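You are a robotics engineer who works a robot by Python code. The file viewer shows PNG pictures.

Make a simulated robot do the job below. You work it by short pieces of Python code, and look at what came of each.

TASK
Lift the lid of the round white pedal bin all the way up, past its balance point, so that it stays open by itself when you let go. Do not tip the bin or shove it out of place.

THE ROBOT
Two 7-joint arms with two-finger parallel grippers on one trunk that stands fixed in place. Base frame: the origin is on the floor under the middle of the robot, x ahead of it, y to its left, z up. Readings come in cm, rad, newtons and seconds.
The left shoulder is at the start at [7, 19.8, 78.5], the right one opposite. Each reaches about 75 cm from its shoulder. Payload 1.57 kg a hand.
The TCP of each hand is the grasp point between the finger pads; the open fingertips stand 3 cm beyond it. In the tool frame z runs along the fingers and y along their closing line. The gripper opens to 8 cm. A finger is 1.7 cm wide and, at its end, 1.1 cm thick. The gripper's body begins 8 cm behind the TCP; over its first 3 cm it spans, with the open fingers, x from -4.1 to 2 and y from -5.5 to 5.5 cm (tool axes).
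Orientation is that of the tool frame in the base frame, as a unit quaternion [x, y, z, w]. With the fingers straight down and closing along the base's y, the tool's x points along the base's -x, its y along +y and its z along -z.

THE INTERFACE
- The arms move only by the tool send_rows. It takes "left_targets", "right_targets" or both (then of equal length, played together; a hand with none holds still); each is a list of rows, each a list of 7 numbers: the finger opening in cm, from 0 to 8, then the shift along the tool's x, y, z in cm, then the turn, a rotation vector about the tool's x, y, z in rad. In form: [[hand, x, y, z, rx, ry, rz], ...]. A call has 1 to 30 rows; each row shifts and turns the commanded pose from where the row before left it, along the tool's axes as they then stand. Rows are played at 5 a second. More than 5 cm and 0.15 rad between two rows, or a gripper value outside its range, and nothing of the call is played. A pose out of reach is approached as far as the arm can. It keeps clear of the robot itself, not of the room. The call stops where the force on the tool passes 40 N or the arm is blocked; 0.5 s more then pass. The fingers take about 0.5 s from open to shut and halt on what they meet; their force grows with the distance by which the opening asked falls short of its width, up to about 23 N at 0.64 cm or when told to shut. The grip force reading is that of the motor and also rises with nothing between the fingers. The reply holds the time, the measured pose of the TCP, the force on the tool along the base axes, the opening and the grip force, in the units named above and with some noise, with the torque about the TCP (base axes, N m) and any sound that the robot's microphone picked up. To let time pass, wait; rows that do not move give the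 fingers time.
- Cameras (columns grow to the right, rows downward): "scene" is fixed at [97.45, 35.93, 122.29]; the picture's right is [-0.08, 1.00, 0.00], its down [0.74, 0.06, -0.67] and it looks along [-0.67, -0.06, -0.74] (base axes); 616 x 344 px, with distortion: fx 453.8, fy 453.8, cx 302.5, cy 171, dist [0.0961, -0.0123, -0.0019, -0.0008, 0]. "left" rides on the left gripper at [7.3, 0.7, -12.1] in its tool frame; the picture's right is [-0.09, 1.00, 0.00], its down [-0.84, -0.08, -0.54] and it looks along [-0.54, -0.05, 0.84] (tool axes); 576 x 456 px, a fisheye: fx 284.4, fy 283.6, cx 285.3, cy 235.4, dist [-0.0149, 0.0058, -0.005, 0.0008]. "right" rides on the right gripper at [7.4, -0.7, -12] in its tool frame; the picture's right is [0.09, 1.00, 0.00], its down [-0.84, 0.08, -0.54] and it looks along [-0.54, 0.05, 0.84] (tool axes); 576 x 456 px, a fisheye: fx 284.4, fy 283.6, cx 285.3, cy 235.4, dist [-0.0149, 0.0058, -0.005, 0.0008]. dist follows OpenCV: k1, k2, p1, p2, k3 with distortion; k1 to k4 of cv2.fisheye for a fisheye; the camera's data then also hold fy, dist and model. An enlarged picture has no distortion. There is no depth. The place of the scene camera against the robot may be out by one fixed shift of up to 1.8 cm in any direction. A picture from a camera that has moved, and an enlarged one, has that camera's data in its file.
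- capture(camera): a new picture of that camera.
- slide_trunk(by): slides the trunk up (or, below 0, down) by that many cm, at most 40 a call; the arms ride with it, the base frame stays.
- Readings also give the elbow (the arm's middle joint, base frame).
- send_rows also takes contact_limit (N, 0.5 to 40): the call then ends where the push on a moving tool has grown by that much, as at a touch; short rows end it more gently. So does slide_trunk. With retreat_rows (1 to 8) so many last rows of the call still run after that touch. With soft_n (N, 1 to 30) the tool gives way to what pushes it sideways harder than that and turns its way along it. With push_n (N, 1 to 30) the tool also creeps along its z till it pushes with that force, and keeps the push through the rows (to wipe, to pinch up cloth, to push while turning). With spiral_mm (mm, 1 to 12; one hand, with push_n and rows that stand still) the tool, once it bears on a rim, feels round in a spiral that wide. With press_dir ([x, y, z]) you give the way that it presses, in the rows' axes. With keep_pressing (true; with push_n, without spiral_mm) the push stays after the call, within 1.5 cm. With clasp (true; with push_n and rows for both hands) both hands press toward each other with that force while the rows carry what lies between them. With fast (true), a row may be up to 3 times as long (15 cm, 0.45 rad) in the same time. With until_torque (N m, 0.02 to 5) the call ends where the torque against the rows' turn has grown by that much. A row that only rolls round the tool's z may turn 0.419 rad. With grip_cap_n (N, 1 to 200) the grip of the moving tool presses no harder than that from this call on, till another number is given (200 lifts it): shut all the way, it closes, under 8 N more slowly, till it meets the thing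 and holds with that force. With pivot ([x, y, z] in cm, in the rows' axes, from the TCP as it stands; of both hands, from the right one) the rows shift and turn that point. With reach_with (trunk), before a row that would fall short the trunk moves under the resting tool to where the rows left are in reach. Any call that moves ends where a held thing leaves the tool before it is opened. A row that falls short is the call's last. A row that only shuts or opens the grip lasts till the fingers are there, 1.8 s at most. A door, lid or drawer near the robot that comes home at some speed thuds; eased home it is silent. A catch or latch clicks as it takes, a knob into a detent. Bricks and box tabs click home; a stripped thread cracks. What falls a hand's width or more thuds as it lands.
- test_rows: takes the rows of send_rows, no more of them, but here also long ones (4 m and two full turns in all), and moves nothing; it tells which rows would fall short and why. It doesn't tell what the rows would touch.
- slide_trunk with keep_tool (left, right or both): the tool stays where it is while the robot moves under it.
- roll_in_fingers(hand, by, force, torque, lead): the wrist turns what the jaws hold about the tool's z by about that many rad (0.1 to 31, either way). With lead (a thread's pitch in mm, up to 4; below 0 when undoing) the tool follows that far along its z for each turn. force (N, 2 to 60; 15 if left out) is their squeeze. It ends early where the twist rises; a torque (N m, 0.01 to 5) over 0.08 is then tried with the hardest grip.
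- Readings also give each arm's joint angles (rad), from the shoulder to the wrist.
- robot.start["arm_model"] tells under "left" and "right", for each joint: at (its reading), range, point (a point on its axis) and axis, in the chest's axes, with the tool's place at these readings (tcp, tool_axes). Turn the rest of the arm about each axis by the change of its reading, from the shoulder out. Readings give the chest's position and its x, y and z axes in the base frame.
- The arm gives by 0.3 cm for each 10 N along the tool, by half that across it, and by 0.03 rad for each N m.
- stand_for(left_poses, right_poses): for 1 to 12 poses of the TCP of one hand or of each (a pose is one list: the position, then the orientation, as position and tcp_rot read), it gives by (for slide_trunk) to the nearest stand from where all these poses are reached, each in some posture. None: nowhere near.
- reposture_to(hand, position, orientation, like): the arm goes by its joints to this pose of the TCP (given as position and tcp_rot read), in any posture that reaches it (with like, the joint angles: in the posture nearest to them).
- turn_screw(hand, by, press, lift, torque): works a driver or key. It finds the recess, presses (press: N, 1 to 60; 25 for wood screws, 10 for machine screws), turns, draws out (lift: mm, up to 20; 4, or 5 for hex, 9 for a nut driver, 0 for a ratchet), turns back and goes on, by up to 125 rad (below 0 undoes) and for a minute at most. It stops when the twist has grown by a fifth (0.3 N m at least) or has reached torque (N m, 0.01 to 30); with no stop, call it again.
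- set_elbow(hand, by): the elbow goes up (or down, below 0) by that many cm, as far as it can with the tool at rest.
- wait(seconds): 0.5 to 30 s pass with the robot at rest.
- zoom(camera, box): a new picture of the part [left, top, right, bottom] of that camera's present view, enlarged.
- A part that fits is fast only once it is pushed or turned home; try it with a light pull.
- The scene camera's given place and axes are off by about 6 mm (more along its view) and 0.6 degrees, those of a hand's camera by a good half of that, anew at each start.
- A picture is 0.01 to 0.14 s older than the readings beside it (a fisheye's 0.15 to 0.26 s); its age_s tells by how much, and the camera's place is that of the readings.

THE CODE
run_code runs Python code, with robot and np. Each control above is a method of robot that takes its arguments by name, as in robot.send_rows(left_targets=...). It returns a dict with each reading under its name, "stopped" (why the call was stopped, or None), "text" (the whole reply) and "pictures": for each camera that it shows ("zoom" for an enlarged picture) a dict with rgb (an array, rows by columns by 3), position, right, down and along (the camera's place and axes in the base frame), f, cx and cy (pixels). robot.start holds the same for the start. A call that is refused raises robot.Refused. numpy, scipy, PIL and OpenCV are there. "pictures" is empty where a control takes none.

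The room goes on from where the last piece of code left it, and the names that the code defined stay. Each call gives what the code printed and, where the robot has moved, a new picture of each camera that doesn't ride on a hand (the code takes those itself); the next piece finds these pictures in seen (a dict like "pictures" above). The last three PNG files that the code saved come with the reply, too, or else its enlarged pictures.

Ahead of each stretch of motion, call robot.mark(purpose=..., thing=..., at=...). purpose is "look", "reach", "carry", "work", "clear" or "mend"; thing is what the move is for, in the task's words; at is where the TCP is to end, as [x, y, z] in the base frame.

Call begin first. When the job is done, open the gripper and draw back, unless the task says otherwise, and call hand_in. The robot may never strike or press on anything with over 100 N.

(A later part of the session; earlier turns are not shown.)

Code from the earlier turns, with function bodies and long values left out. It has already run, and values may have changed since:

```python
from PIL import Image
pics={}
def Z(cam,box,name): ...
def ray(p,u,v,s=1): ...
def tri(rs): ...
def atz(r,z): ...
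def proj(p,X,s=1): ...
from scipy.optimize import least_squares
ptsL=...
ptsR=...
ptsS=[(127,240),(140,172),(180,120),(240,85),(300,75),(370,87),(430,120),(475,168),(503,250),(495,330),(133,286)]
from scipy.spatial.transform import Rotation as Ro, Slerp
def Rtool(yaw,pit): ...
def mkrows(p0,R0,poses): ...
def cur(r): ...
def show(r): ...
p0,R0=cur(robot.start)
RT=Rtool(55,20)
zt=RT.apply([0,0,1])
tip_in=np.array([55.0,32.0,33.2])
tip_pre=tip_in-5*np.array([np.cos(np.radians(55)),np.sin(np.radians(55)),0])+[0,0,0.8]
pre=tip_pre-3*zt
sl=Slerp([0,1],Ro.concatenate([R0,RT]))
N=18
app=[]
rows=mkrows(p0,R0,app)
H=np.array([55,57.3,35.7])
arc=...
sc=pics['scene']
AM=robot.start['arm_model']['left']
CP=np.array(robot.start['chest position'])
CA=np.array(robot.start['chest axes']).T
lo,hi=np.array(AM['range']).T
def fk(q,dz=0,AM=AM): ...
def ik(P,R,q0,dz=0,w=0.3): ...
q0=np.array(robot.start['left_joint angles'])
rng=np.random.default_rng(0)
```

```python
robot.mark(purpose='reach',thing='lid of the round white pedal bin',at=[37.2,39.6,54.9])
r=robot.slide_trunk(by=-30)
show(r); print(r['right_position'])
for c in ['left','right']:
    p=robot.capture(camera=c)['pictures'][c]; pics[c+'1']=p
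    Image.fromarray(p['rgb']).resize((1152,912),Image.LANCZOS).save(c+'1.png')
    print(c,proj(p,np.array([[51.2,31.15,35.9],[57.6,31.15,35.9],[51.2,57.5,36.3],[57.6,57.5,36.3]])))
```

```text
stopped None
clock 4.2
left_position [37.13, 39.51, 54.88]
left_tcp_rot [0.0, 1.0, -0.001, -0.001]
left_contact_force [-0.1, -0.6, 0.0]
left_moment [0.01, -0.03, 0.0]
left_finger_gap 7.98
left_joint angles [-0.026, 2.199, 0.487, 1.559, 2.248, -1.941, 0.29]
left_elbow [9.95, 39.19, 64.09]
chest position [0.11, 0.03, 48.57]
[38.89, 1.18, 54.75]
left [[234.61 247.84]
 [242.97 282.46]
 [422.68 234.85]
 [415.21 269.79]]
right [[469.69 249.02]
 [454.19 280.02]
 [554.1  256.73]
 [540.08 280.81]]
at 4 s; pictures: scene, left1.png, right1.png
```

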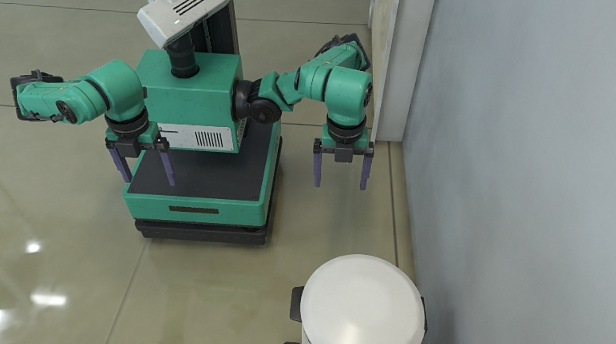

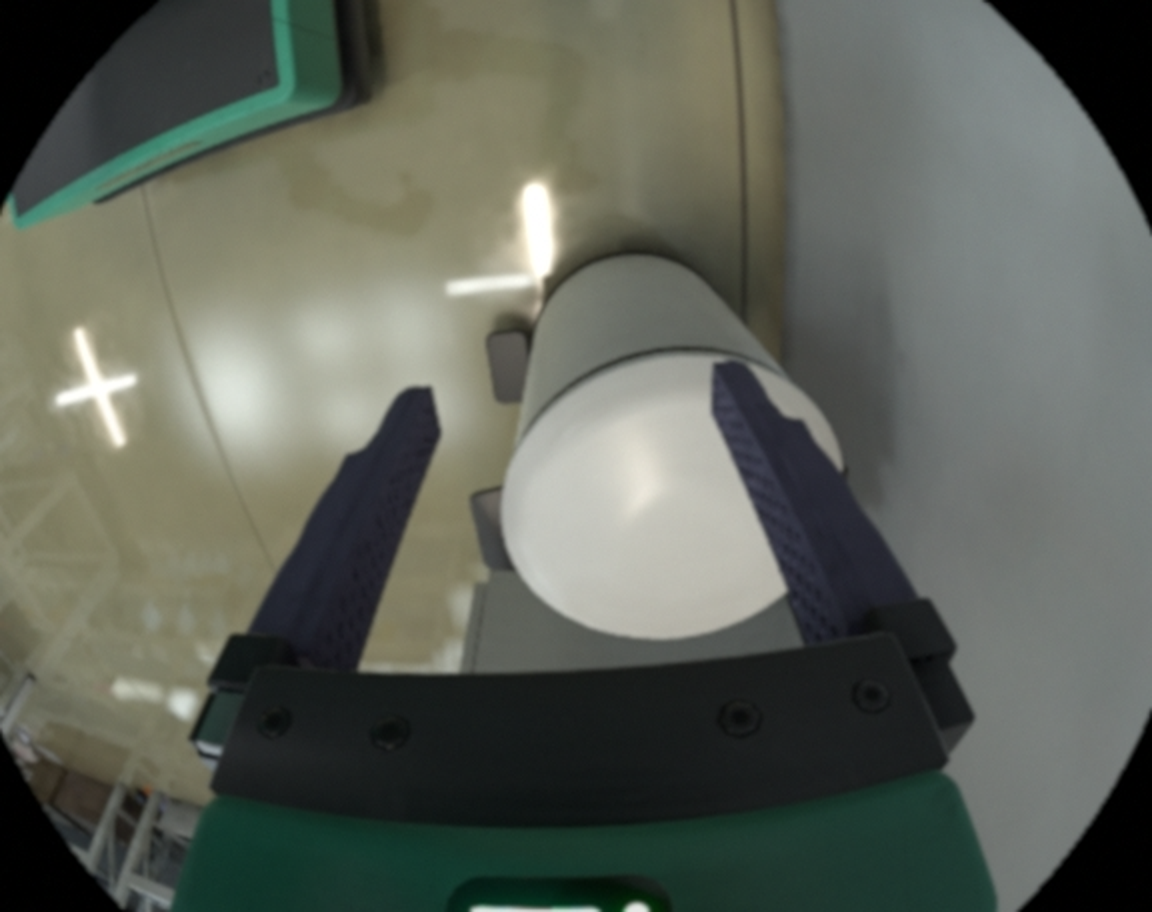

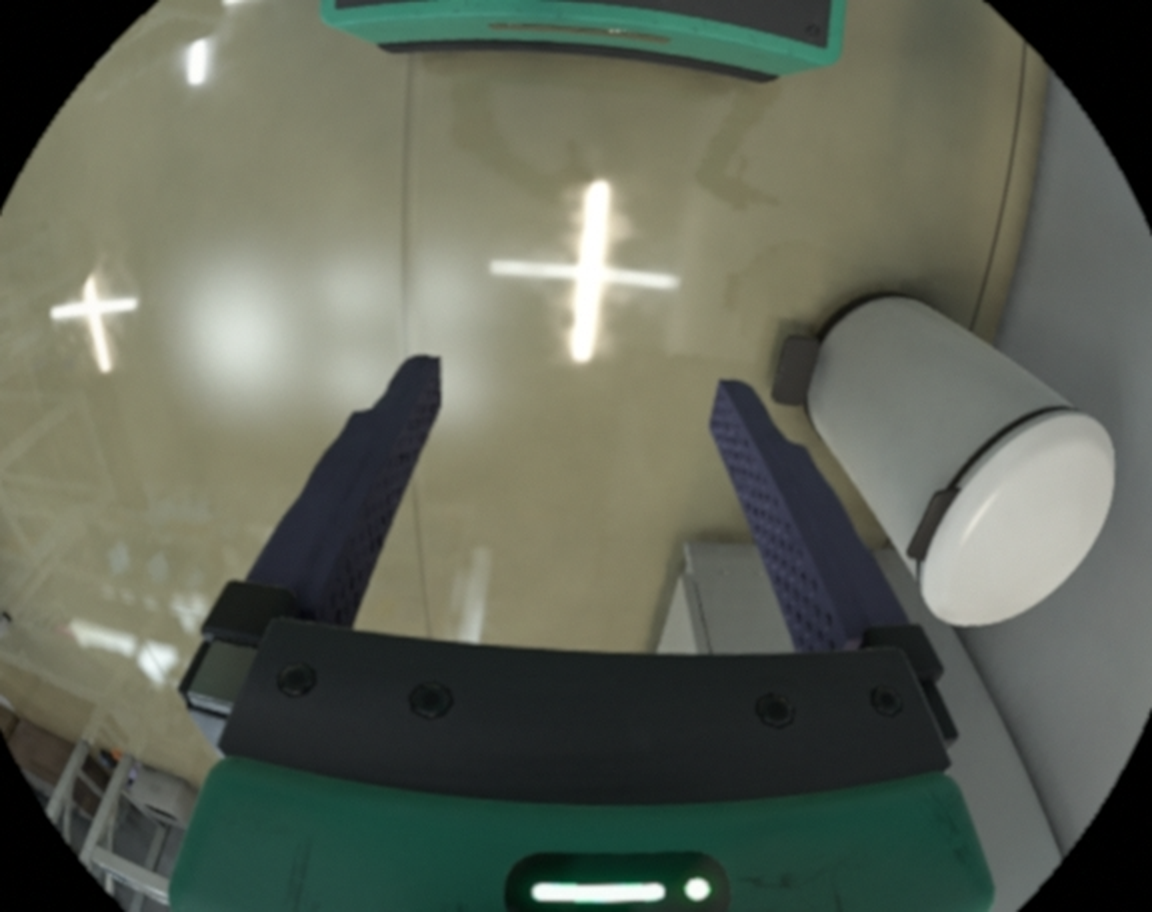

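```python
Z('left',[215,230,285,300],'zl1')
Z('right',[435,228,500,293],'zr1')
Z('left',[385,200,445,260],'zlh')
```

```text
zl1 {'position': array([29.74, 40.17, 67.25]), 'right': array([ 0.09,  1.  , -0.  ]), 'down': array([ 0.84, -0.08,  0.54]), 'along': array([ 0.54, -0.05, -0.84]), 'f': 2148.8, 'cx': 565.4, 'cy': 53.9, 'age_s': 0.179} (576, 576, 3)
zr1 {'position': array([31.68,  0.39, 66.64]), 'right': array([-0.09,  1.  , -0.  ]), 'down': array([0.84, 0.08, 0.54]), 'along': array([ 0.54,  0.05, -0.84]), 'f': 1489.0, 'cx': -870.0, 'cy': 117.8, 'age_s': 0.197} (576, 576, 3)
zlh {'position': array([29.74, 40.17, 67.25]), 'right': array([ 0.09,  1.  , -0.  ]), 'down': array([ 0.84, -0.08,  0.54]), 'along': array([ 0.54, -0.05, -0.84]), 'f': 2134.1, 'cx': -782.3, 'cy': 334.2, 'age_s': 0.179} (576, 576, 3)
at 4 s; pictures: zl1.png, zr1.png, zlh.png
```

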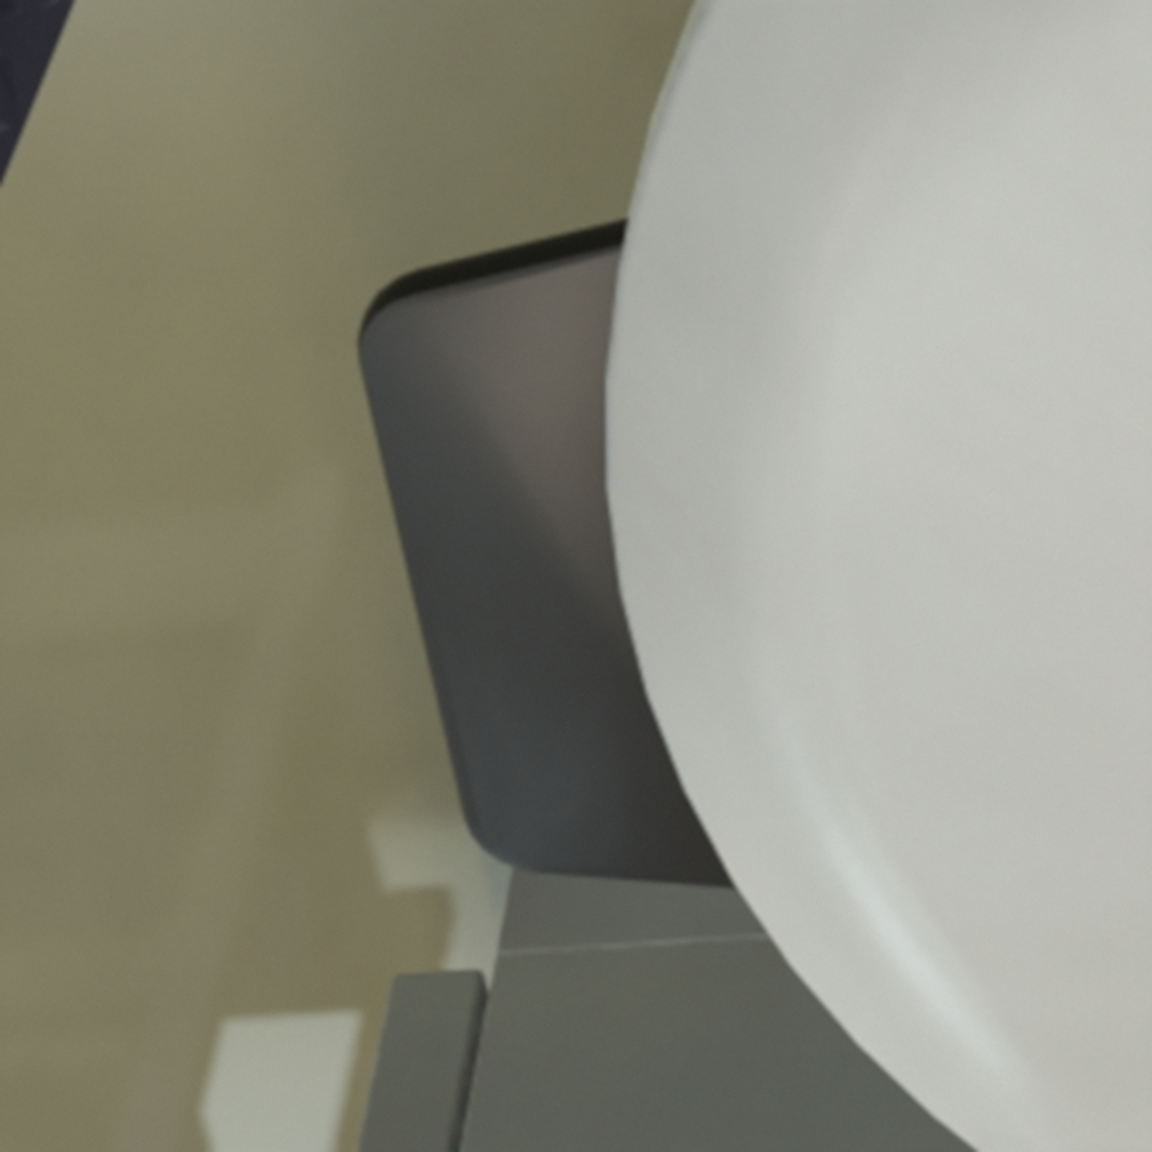

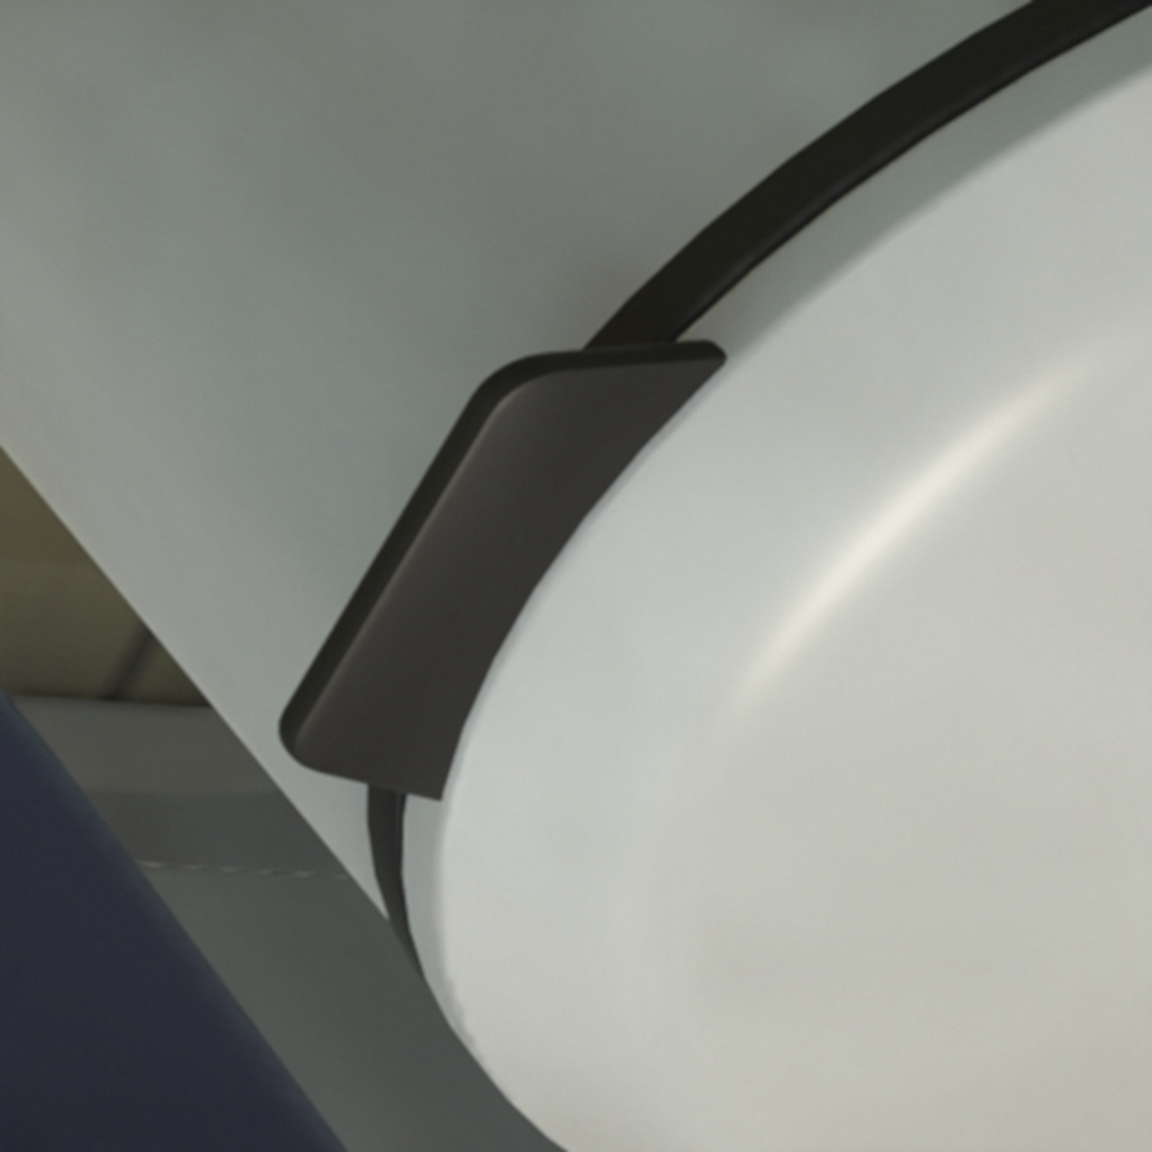

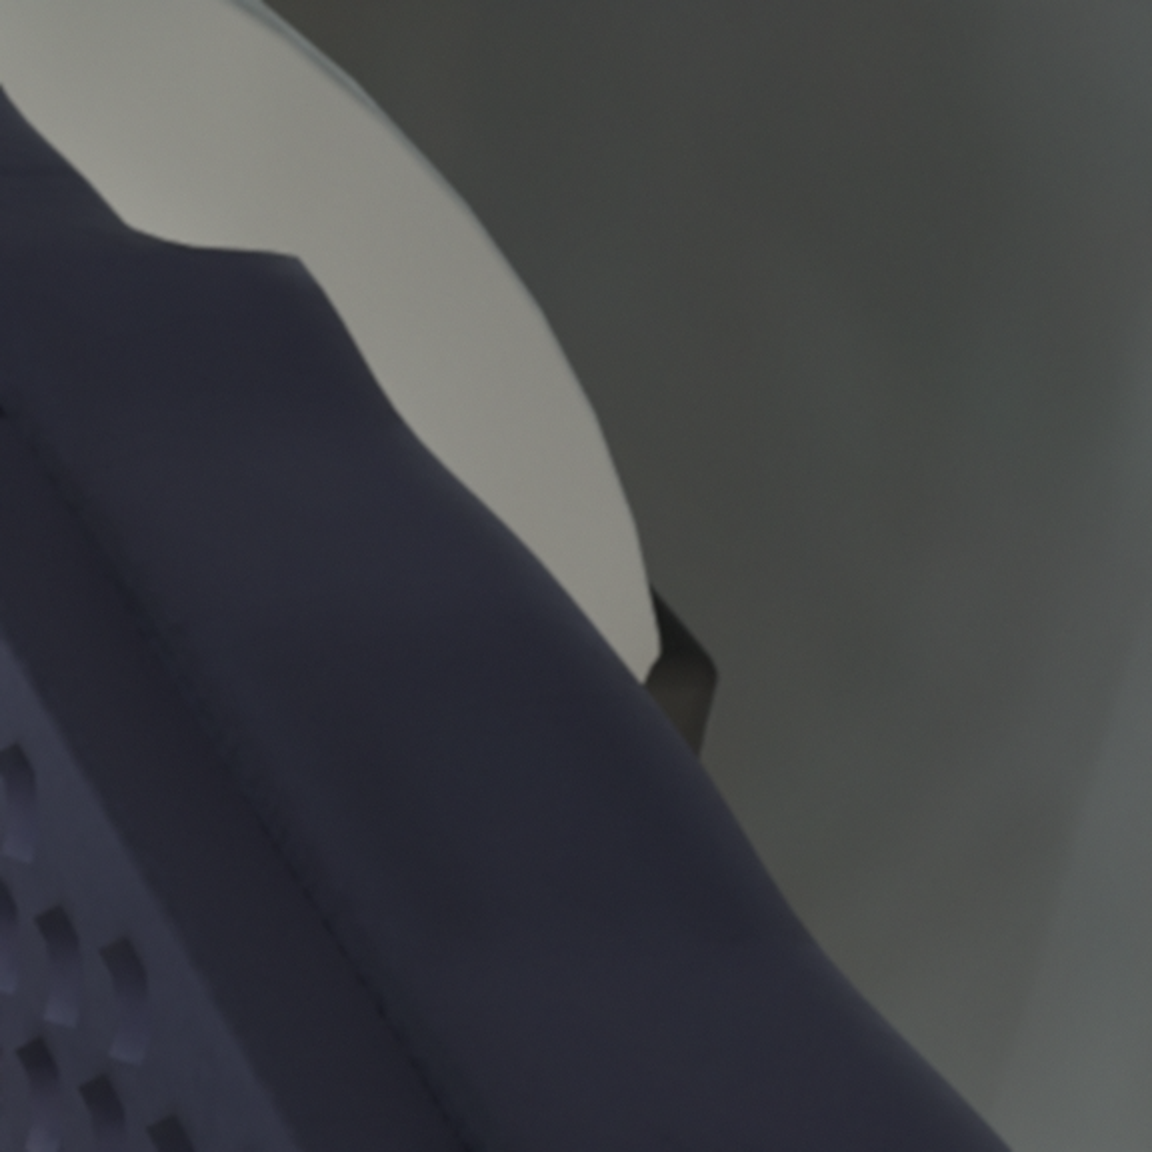

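```python
obs=[('tn','zl',123,655,2),('tn','zr',319,641,2),('tn','zs',453,168,2),('tn','zl1',374,316,2),('tn','zr1',517,386,2),('tn','zt',521,408,2),
('tf','zl',147,821,2),('tf','zr',279,773,2),('tf','zs',426,447,2),('tf','zl1',490,853,2),('tf','zr1',301,760,2),('tf','zt',389,809,2),
('hn','zl',880,594,2),('hn','zr',898,690,2),('hn','zh',604,187,2),('hn','zlh',715,668,2),('hn','zh2',699,613,2),
('hf','zh',638,533,2),('hf','zh2',488,979,2),
('pn','zl',123,418,2),('pn','zr',92,446,2),('pn','left1',489,335,2),('pn','right1',786,338,2),
('pf','zl',145,592,2),('pf','zr',60,583,2),('pf','left1',496,401,2),('pf','right1',774,401,2)]
def camof(n):
    p=pics[n]
    if abs(p['position'][0]-97.45)<.01: return 2
    return 1 if p['position'][1]<5 else 0
def bundle(obs):
    names=sorted({o[0] for o in obs})
    X0=[tri([ray(pics[o[1]],*o[2:]) for o in obs if o[0]==n])[0] for n in names]
    def f(x):
        C=x[:18].reshape(3,6);X=x[18:].reshape(-1,3);res=[]
        for n,pn,u,v,s in obs:
            p=pics[pn];o,d=ray(p,u,v,s);c=C[camof(pn)]
            B=np.stack([p['right'],p['down'],p['along']],1)
            d=Ro.from_rotvec(B@c[:3]).apply(d);o=o+B@c[3:]
            res+=list(np.cross(X[names.index(n)]-o,d)/0.1)
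        for i in range(3): res+=list(C[i,:3]/(0.004 if i<2 else 0.007))+list(C[i,3:]/(0.22 if i<2 else 1.2))
        return np.array(res)
    s=least_squares(f,np.r_[np.zeros(18),np.ravel(X0)])
    sd=np.sqrt(np.diag(np.linalg.inv(s.jac.T@s.jac)))
    for i,n in enumerate(names): print(n,s.x[18+3*i:21+3*i],sd[18+3*i:21+3*i])
    print(s.x[:18].reshape(3,6)*[57,57,57,1,1,1],s.cost)
    return s.x[:18].reshape(3,6)
CC=bundle(obs)
p0,R0=cur(r)
RT=Rtool(45,22); zt=RT.apply([0,0,1])
tip_in=np.array([55.3,31.9,33.3]); tip_pre=tip_in-np.array([2.6,3.2,-0.5])
pre=tip_pre-3*zt
sl=Slerp([0,1],Ro.concatenate([R0,RT]))
N=15; app=[]
ctrl=np.array([43.,25.5,41.])
for i in range(1,N+1):
    t=i/N; s=3*t*t-2*t**3
    app.append((max(0,8*(1-t*1.4)),(1-s)**2*p0+2*s*(1-s)*ctrl+s*s*pre,sl(s)))
rows=mkrows(p0,R0,app)
print(pre,np.max(np.linalg.norm(np.array(rows)[:,1:4],axis=1)),np.max(np.linalg.norm(np.array(rows)[:,4:],axis=1)))
for g,P,R in app: print(round(g,1),P+R.apply([0,0,3]),P+R.apply([0,0,-21]))
arc=[(0,tip_in-3*zt,RT)]+[(0,H+25.2*np.array([0,-np.cos(a),np.sin(a)])-[0,0.5,1.2]-3*zt,RT) for a in np.radians(np.linspace(5,98,10))]
print(robot.test_rows(left_targets=mkrows(p0,R0,app+arc))['text'])
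```

```text
hf [58.05 57.92 35.7 ] [0.27 0.29 0.31]
hn [51.37 57.95 35.67] [0.24 0.26 0.27]
pf [59.09 28.31  4.01] [0.27 0.23 0.33]
pn [50.61 28.41  3.03] [0.24 0.22 0.34]
tf [57.96 31.28 35.49] [0.23 0.21 0.22]
tn [51.53 31.23 35.34] [0.21 0.2  0.22]
[[ 0.17  0.21 -0.28 -0.05 -0.08  0.19]
 [-0.09 -0.36  0.17  0.03  0.1  -0.18]
 [ 0.06  0.17 -0.01  0.89 -0.25  0.47]] 19.494989494334032
[50.73 26.73 34.92] 2.996804820559557 0.13968180395699253
7.3 [37.29 39.19 51.53] [37.2  38.9  75.53]
6.5 [37.77 38.34 50.55] [37.25 37.09 74.52]
5.8 [38.52 37.1  49.1 ] [37.31 34.39 72.92]
5.0 [39.52 35.63 47.32] [37.34 31.11 70.79]
4.3 [40.73 34.09 45.35] [37.32 27.54 68.19]
3.5 [42.1  32.61 43.34] [37.24 24.   65.21]
2.8 [43.6  31.31 41.4 ] [37.11 20.74 61.95]
2.0 [45.17 30.25 39.61] [36.98 17.97 58.53]
1.3 [46.76 29.46 38.03] [36.85 15.81 55.11]
0.5 [48.29 28.95 36.71] [36.78 14.3  51.84]
0 [49.69 28.68 35.64] [36.76 13.4  48.88]
0 [50.91 28.59 34.83] [36.8  12.99 46.38]
0 [51.86 28.62 34.26] [36.87 12.89 44.46]
0 [52.48 28.67 33.92] [36.94 12.93 43.23]
0 [52.7 28.7 33.8] [36.97 12.97 42.79]
every row is in reach
at 4 s; pictures: scene
```

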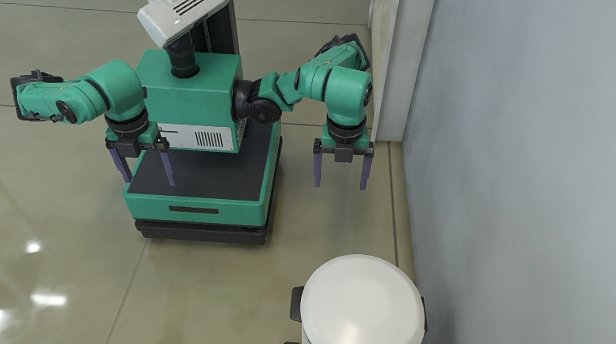

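```python
RT=Rtool(40,20); zt=RT.apply([0,0,1])
tip_pre=np.array([52.6,29.2,33.3]); pre=tip_pre-3*zt
sl=Slerp([0,1],Ro.concatenate([R0,RT]))
N=15; app=[]; ctrl=np.array([43.,30.,41.5])
for i in range(1,N+1):
    t=i/N; s=3*t*t-2*t**3
    app.append((max(0,8*(1-t*1.4)),(1-s)**2*p0+2*s*(1-s)*ctrl+s*s*pre,sl(s)))
app=[(g if g>1.25 else 0,P,R) for g,P,R in app]
rows=mkrows(p0,R0,app)
t=robot.test_rows(left_targets=rows)['text'];print(t,np.max(np.linalg.norm(np.array(rows)[:,4:],axis=1)))
if t.startswith('every'):
    robot.mark(purpose='reach',thing='lid of the round white pedal bin',at=list(map(float,pre)))
    r=robot.send_rows(left_targets=rows); show(r)
    for c in ['left','right']:
        p=robot.capture(camera=c)['pictures'][c]; pics[c+'2']=p
        Image.fromarray(p['rgb']).resize((1152,912),Image.LANCZOS).save(c+'2.png')
        print(c,proj(p,np.array([[51.5,31.25,35.4],[58,31.25,35.4]])))
    Z('left',[230,110,400,280],'zl2')
```

```text
every row is in reach 0.1468387542488563
stopped None
clock 8.4
left_position [50.3, 27.3, 34.53]
left_tcp_rot [0.346, 0.743, 0.519, 0.242]
left_contact_force [0.5, 0.0, -0.7]
left_moment [-0.03, 0.03, 0.0]
left_finger_gap 0.01
left_joint angles [-0.888, 2.398, 0.426, 2.325, 0.513, -1.613, 0.873]
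left_elbow [23.35, 35.91, 58.65]
chest position [0.19, 0.05, 48.37]
>> left joints allow a turn about the tool's z of: [4.014, -2.269]
left [[314.97 162.5 ]
 [334.   193.78]]
right [[468.09 249.01]
 [452.59 280.12]]
zl2 {'position': array([37.15, 25.72, 39.46]), 'right': array([0.32, 0.15, 0.94]), 'down': array([ 0.13, -0.99,  0.11]), 'along': array([ 0.94,  0.09, -0.34]), 'f': 853.0, 'cx': 181.0, 'cy': 432.3, 'age_s': 0.203} (576, 576, 3)
at 8 s; pictures: scene, left2.png, right2.png, zl2.png
```

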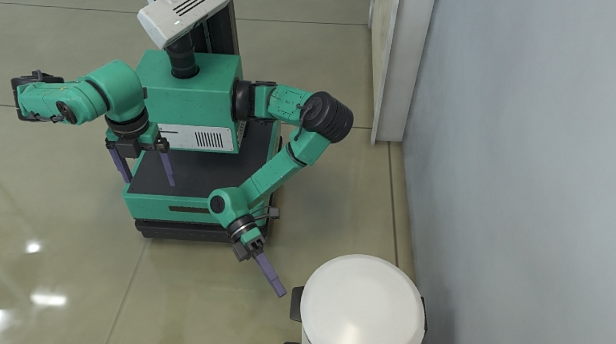

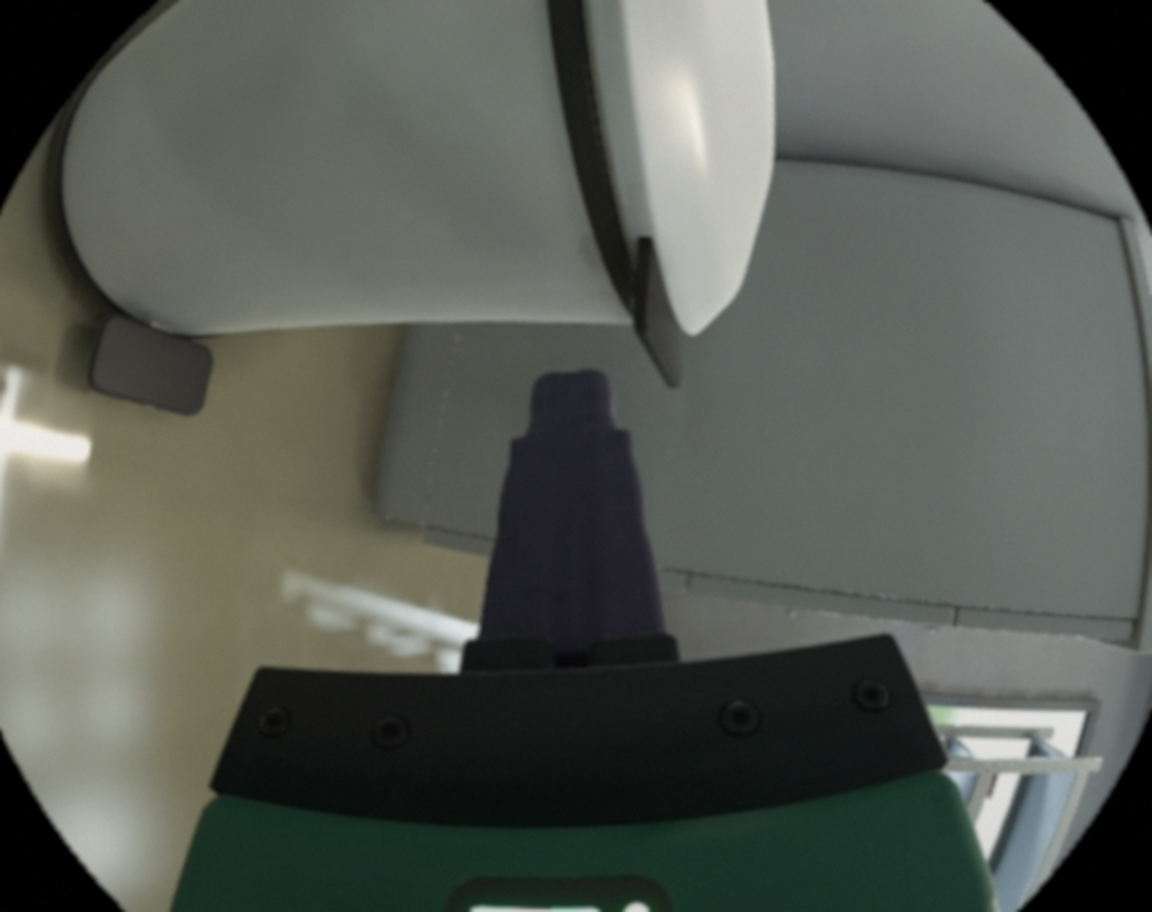

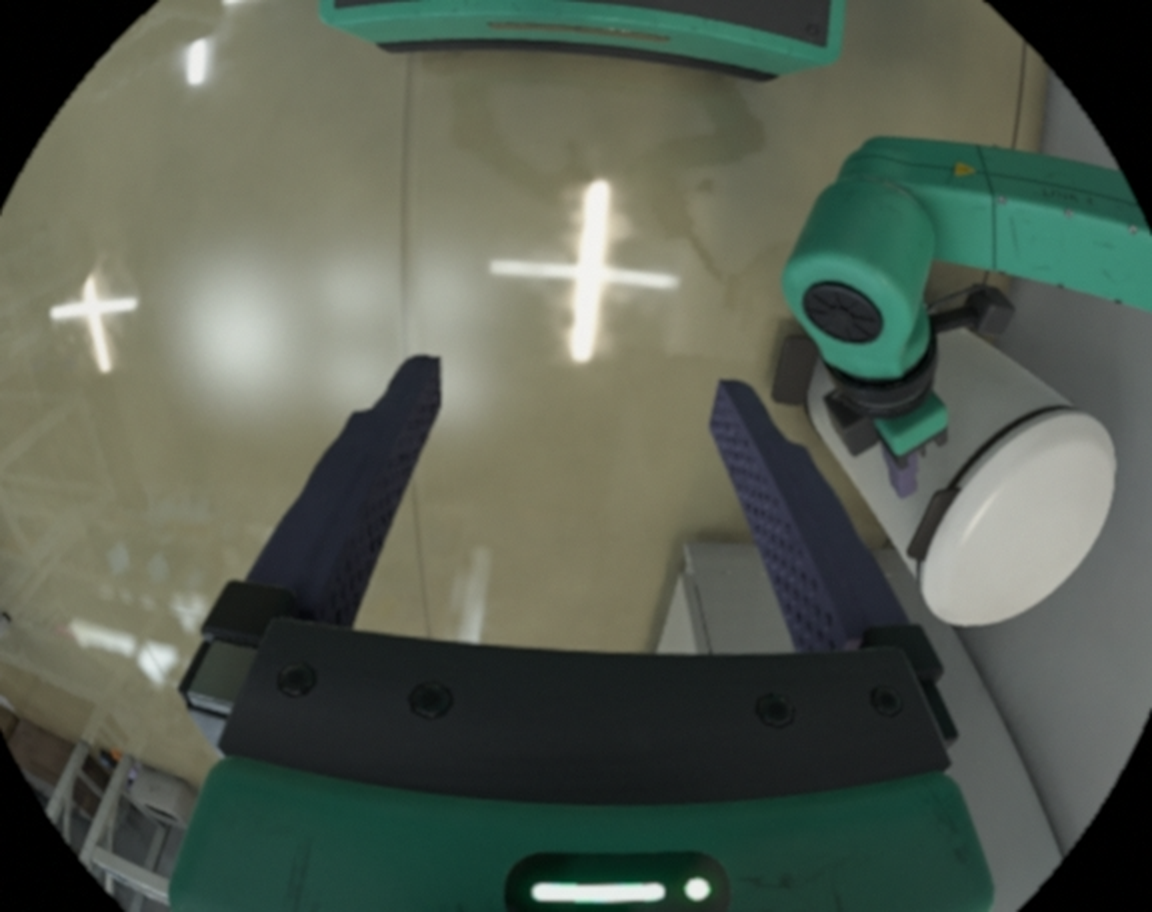

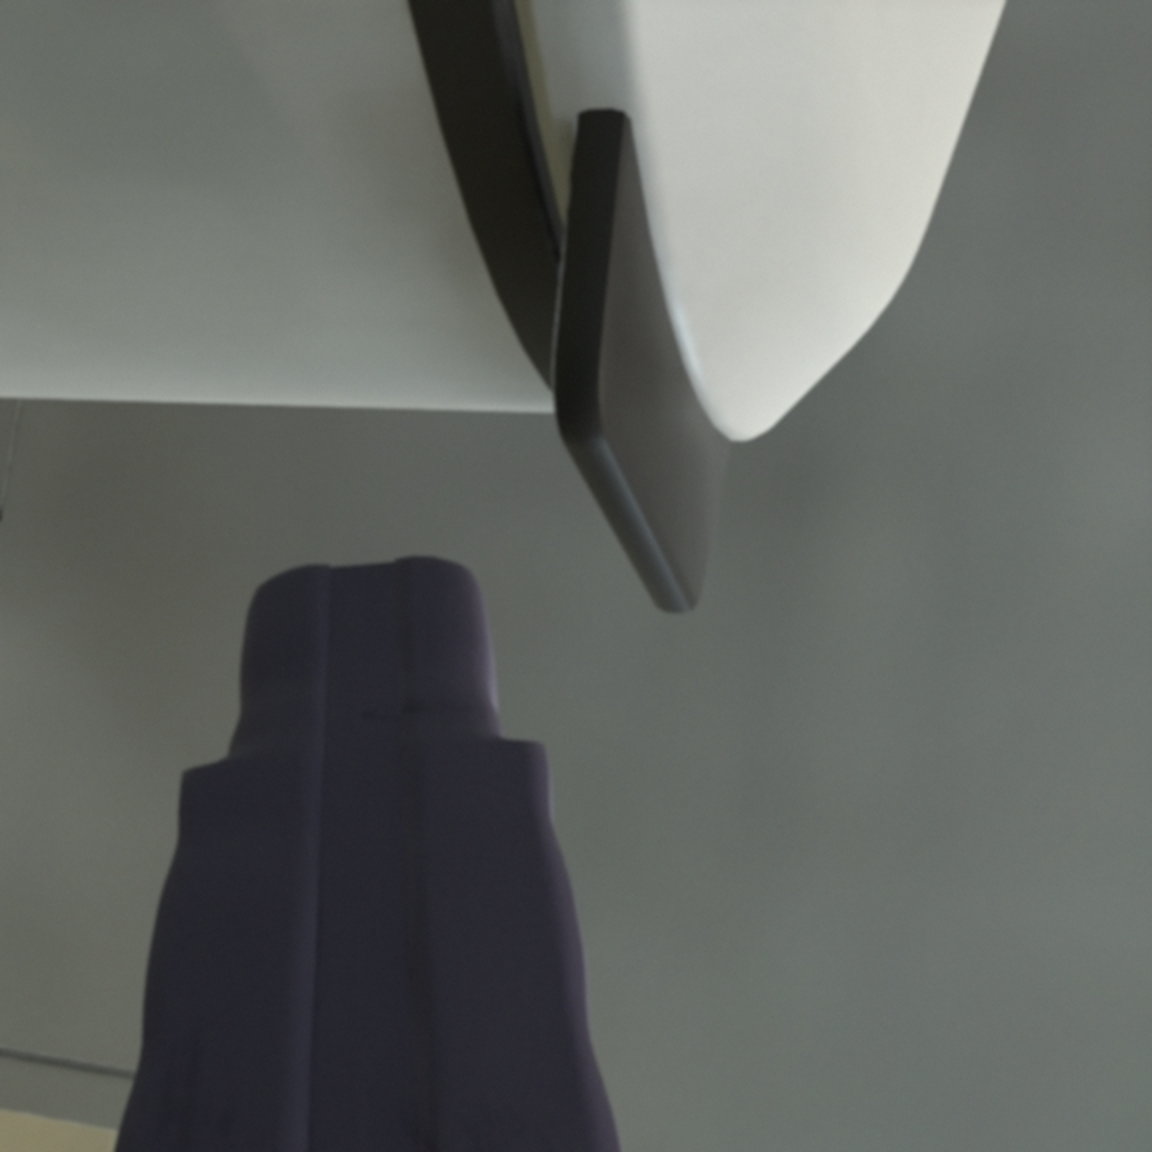

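```python
obs2=obs+[('tn','zl2',600,405,2),('tf','zl2',698,598,2)]
CC=bundle(obs2)
def cray(pn,u,v,s=2):
    p=pics[pn];o,d=ray(p,u,v,s);c=CC[camof(pn)]
    B=np.stack([p['right'],p['down'],p['along']],1)
    return o+B@c[3:],Ro.from_rotvec(B@c[:3]).apply(d)
def atx(r,x):
    o,d=r; return o+d*(x-o[0])/d[0]
for nm,uv in [('body',(480,411)),('lid edge',(740,441)),('tab front top',(650,526)),('tab front bottom',(613,526)),('rim top',(560,255)),('lid skirt low',(566,215))]:
    x=54.7 if 'tab' in nm else (59 if nm in('body','lid edge') else 52.5)
    print(nm,atx(cray('zl2',*uv),x),atx(ray(pics['zl2'],*uv,2),x))
for nm,uv in [('body',(480,411)),('lid edge',(740,441))]:
    o,d=cray('zl2',*uv); n=np.array([-d[1],d[0]]);n/=np.linalg.norm(n)
    print(nm,'radius',n@(np.array([54.7,45.5])-o[:2]))
P,R=cur(r)
for uv in [(365,563),(470,570),(258,590),(545,745)]:
    o,d=cray('zl2',*uv); o=R.inv().apply(o-P);d=R.inv().apply(d)
    print('finger',atx((o,d),0.85))
for nm,pts,s in [('zl',ptsL,2),('zr',ptsR,2),('z',ptsS,1)]:
    Pp=np.array([atz(cray(nm,u,v,s),35.6) for u,v in pts])
    f=least_squares(lambda q:np.hypot(Pp[:,0]-q[0],Pp[:,1]-q[1])-q[2],[54,45,12]);print(nm,f.x)
Z('scene',[250,260,330,330],'zs2')
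```

```text
hf [58.06 57.82 36.07] [0.25 0.2  0.25]
hn [51.39 57.85 36.03] [0.23 0.17 0.21]
pf [59.12 28.33  4.34] [0.24 0.14 0.28]
pn [50.66 28.42  3.38] [0.22 0.13 0.28]
tf [57.97 31.29 35.8 ] [0.21 0.11 0.12]
tn [51.55 31.22 35.7 ] [0.2  0.1  0.12]
[[ 0.23  0.27 -0.3  -0.14  0.17  0.14]
 [-0.1  -0.37  0.17  0.11  0.27 -0.31]
 [ 0.09  0.15 -0.03  0.9  -0.33  0.5 ]] 21.89943938003893
body [59.   34.07 32.28] [59.   34.17 32.34]
lid edge [59.   33.76 35.87] [59.   33.85 35.95]
tab front top [54.7  31.17 35.73] [54.7  31.28 35.81]
tab front bottom [54.7  31.15 35.34] [54.7  31.26 35.42]
rim top [52.5  33.1  34.94] [52.5  33.24 35.03]
lid skirt low [52.5  33.51 34.94] [52.5  33.65 35.03]
body radius 12.213080380937386
lid edge radius 12.499187228388132
finger [0.85 0.17 2.97]
finger [0.85 1.14 2.61]
finger [ 0.85 -0.82  2.54]
finger [ 0.85  1.51 -0.82]
zl [54.94 45.47 12.55]
zr [54.8  45.67 12.64]
z [54.65 45.48 12.37]
zs2 {'position': array([ 97.45,  35.93, 122.29]), 'right': array([-0.08,  1.  ,  0.  ]), 'down': array([ 0.74,  0.06, -0.67]), 'along': array([-0.67, -0.06, -0.74]), 'f': 2285.9, 'cx': 370.4, 'cy': -446.8, 'age_s': 0.094} (346, 616, 3)
at 8 s; pictures: zs2.png
```

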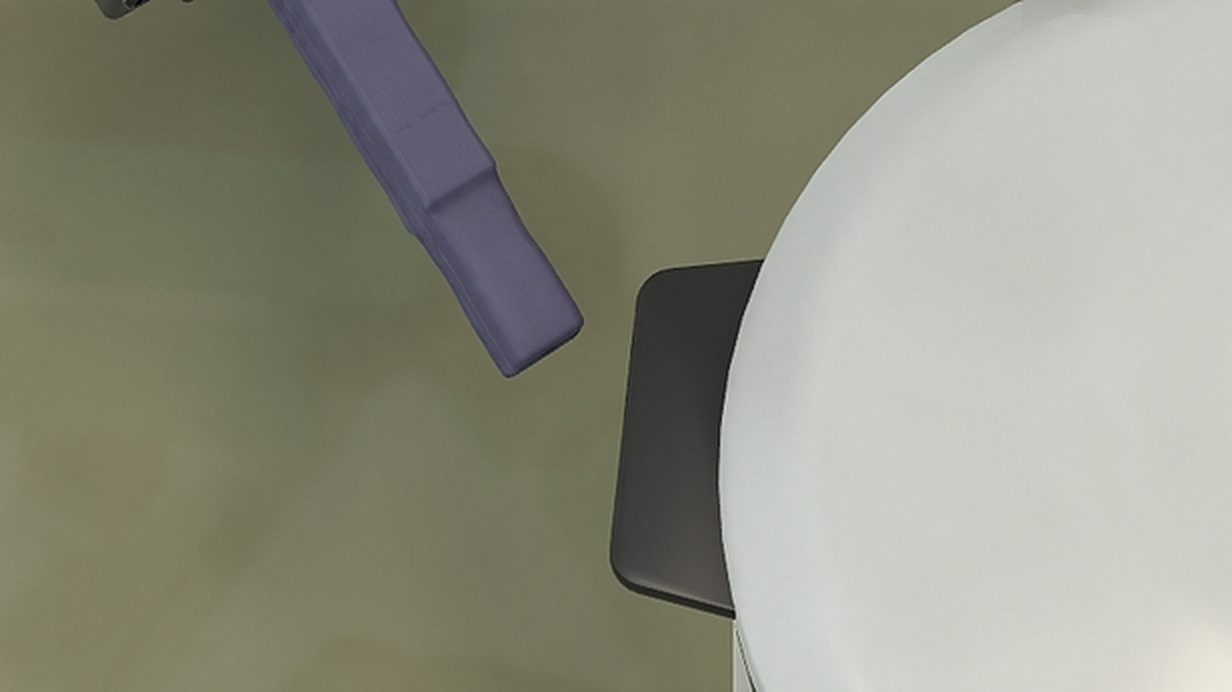

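```python
P,R=cur(r)
tip_in=np.array([55.5,31.75,33.15]); tgt=tip_in-3*zt
ps=[]
for s in [0.2,0.5,0.8,1.0]:
    q=P+(tgt-P)*s; q[2]=P[2]+(tgt[2]-P[2])*min(1,s*1.6); ps.append((0,q,RT))
robot.mark(purpose='reach',thing='lid of the round white pedal bin',at=list(map(float,tgt)))
r=robot.send_rows(left_targets=mkrows(P,R,ps),contact_limit=4); show(r)
Z('left',[230,110,400,280],'zl3'); Z('scene',[250,260,330,330],'zs3')
```

```text
stopped None
clock 10.4
left_position [53.51, 29.97, 34.13]
left_tcp_rot [0.346, 0.743, 0.519, 0.242]
left_contact_force [-0.7, 0.9, 0.0]
left_moment [0.02, -0.02, 0.01]
left_finger_gap 0.01
left_joint angles [-0.897, 2.379, 0.393, 2.192, 0.473, -1.485, 0.824]
left_elbow [23.39, 36.28, 58.04]
chest position [0.2, 0.05, 48.37]
>> left joints allow a turn about the tool's z of: [3.84, -2.269]
zl3 {'position': array([40.35, 28.33, 39.1 ]), 'right': array([0.32, 0.15, 0.94]), 'down': array([ 0.13, -0.98,  0.11]), 'along': array([ 0.94,  0.09, -0.33]), 'f': 853.0, 'cx': 181.0, 'cy': 432.3, 'age_s': 0.203} (576, 576, 3)
zs3 {'position': array([ 97.45,  35.93, 122.29]), 'right': array([-0.08,  1.  ,  0.  ]), 'down': array([ 0.74,  0.06, -0.67]), 'along': array([-0.67, -0.06, -0.74]), 'f': 2285.9, 'cx': 370.4, 'cy': -446.8, 'age_s': 0.095} (346, 616, 3)
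at 10 s; pictures: scene, zl3.png, zs3.png
```

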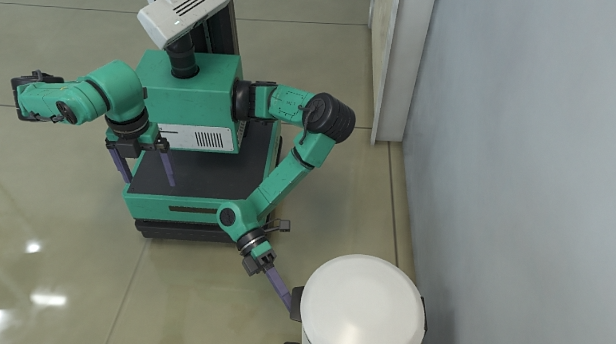

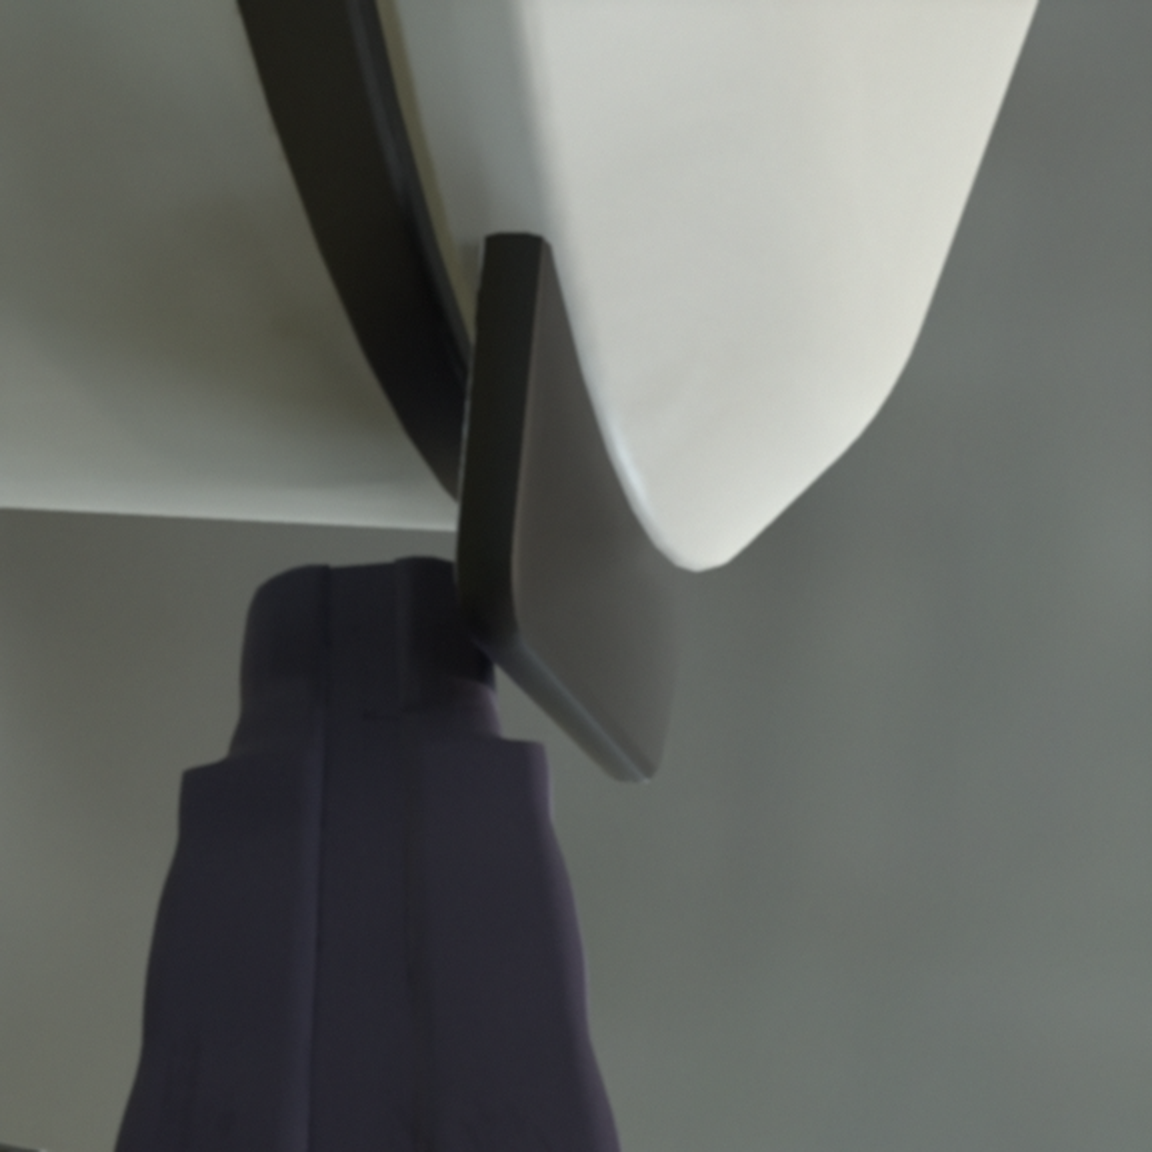

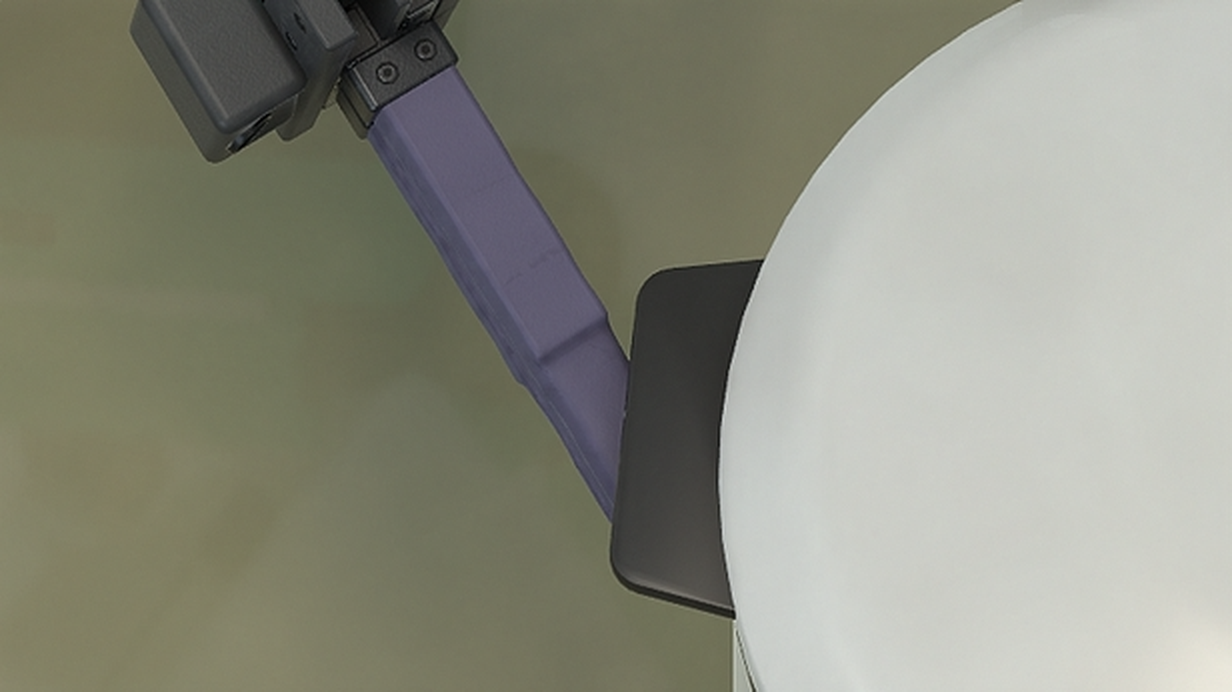

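```python
P,R=cur(r)
ct=np.array([0.85,1.0,2.9]); c0=P+R.apply(ct); print(c0)
H=np.array([c0[0],57.5,35.4])
rad0=np.hypot(*(c0-H)[1:]); a0=np.arctan2(c0[2]-H[2],H[1]-c0[1]); print(rad0,np.degrees(a0))
def prof(N,k=3):
    v=np.array([min(1,(i+1)/(k+1),(N-i)/(k+1)) for i in range(N)]); return np.cumsum(v)/v.sum()
ps=[]
for s in prof(18):
    a=a0+(np.radians(44)-a0)*s; rad=rad0+(24.85-rad0)*min(1,3*s)
    ps.append((0,H+rad*np.array([0,-np.cos(a),np.sin(a)])-RT.apply(ct),RT))
rows=mkrows(P,R,ps)
t=robot.test_rows(left_targets=rows)['text'];print(t)
if t.startswith('every'):
    robot.mark(purpose='work',thing='lid of the round white pedal bin',at=list(map(float,ps[-1][1])))
    r=robot.send_rows(left_targets=rows); show(r)
    Z('left',[230,110,400,280],'zl4'); Z('scene',[270,190,450,344],'zs4')
    p=robot.capture(camera='left')['pictures']['left']; pics['left4']=p
    Image.fromarray(p['rgb']).resize((1152,912),Image.LANCZOS).save('left4.png')
```

```text
[55.31 32.59 34.07]
24.941593153014853 -3.0540791743674403
every row is in reach
stopped None
clock 14.4
left_position [53.26, 36.96, 52.75]
left_tcp_rot [0.346, 0.741, 0.522, 0.244]
left_contact_force [0.5, -1.3, 0.4]
left_moment [-0.01, 0.05, -0.04]
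left_finger_gap 0.01
left_joint angles [-0.321, 2.089, 0.41, 2.182, 0.742, -1.375, 0.188]
left_elbow [13.57, 40.87, 60.35]
chest position [0.19, 0.05, 48.37]
>> left joints allow a turn about the tool's z of: [3.491, -2.967]
zl4 {'position': array([39.97, 35.4 , 57.48]), 'right': array([0.32, 0.15, 0.94]), 'down': array([ 0.12, -0.99,  0.11]), 'along': array([ 0.94,  0.08, -0.33]), 'f': 853.0, 'cx': 181.0, 'cy': 432.3, 'age_s': 0.19} (576, 576, 3)
zs4 {'position': array([ 97.45,  35.93, 122.29]), 'right': array([-0.08,  1.  ,  0.  ]), 'down': array([ 0.74,  0.06, -0.67]), 'along': array([-0.67, -0.06, -0.74]), 'f': 1034.1, 'cx': 178.4, 'cy': -43.3, 'age_s': 0.049} (346, 616, 3)
at 14 s; pictures: scene, zl4.png, zs4.png, left4.png
```

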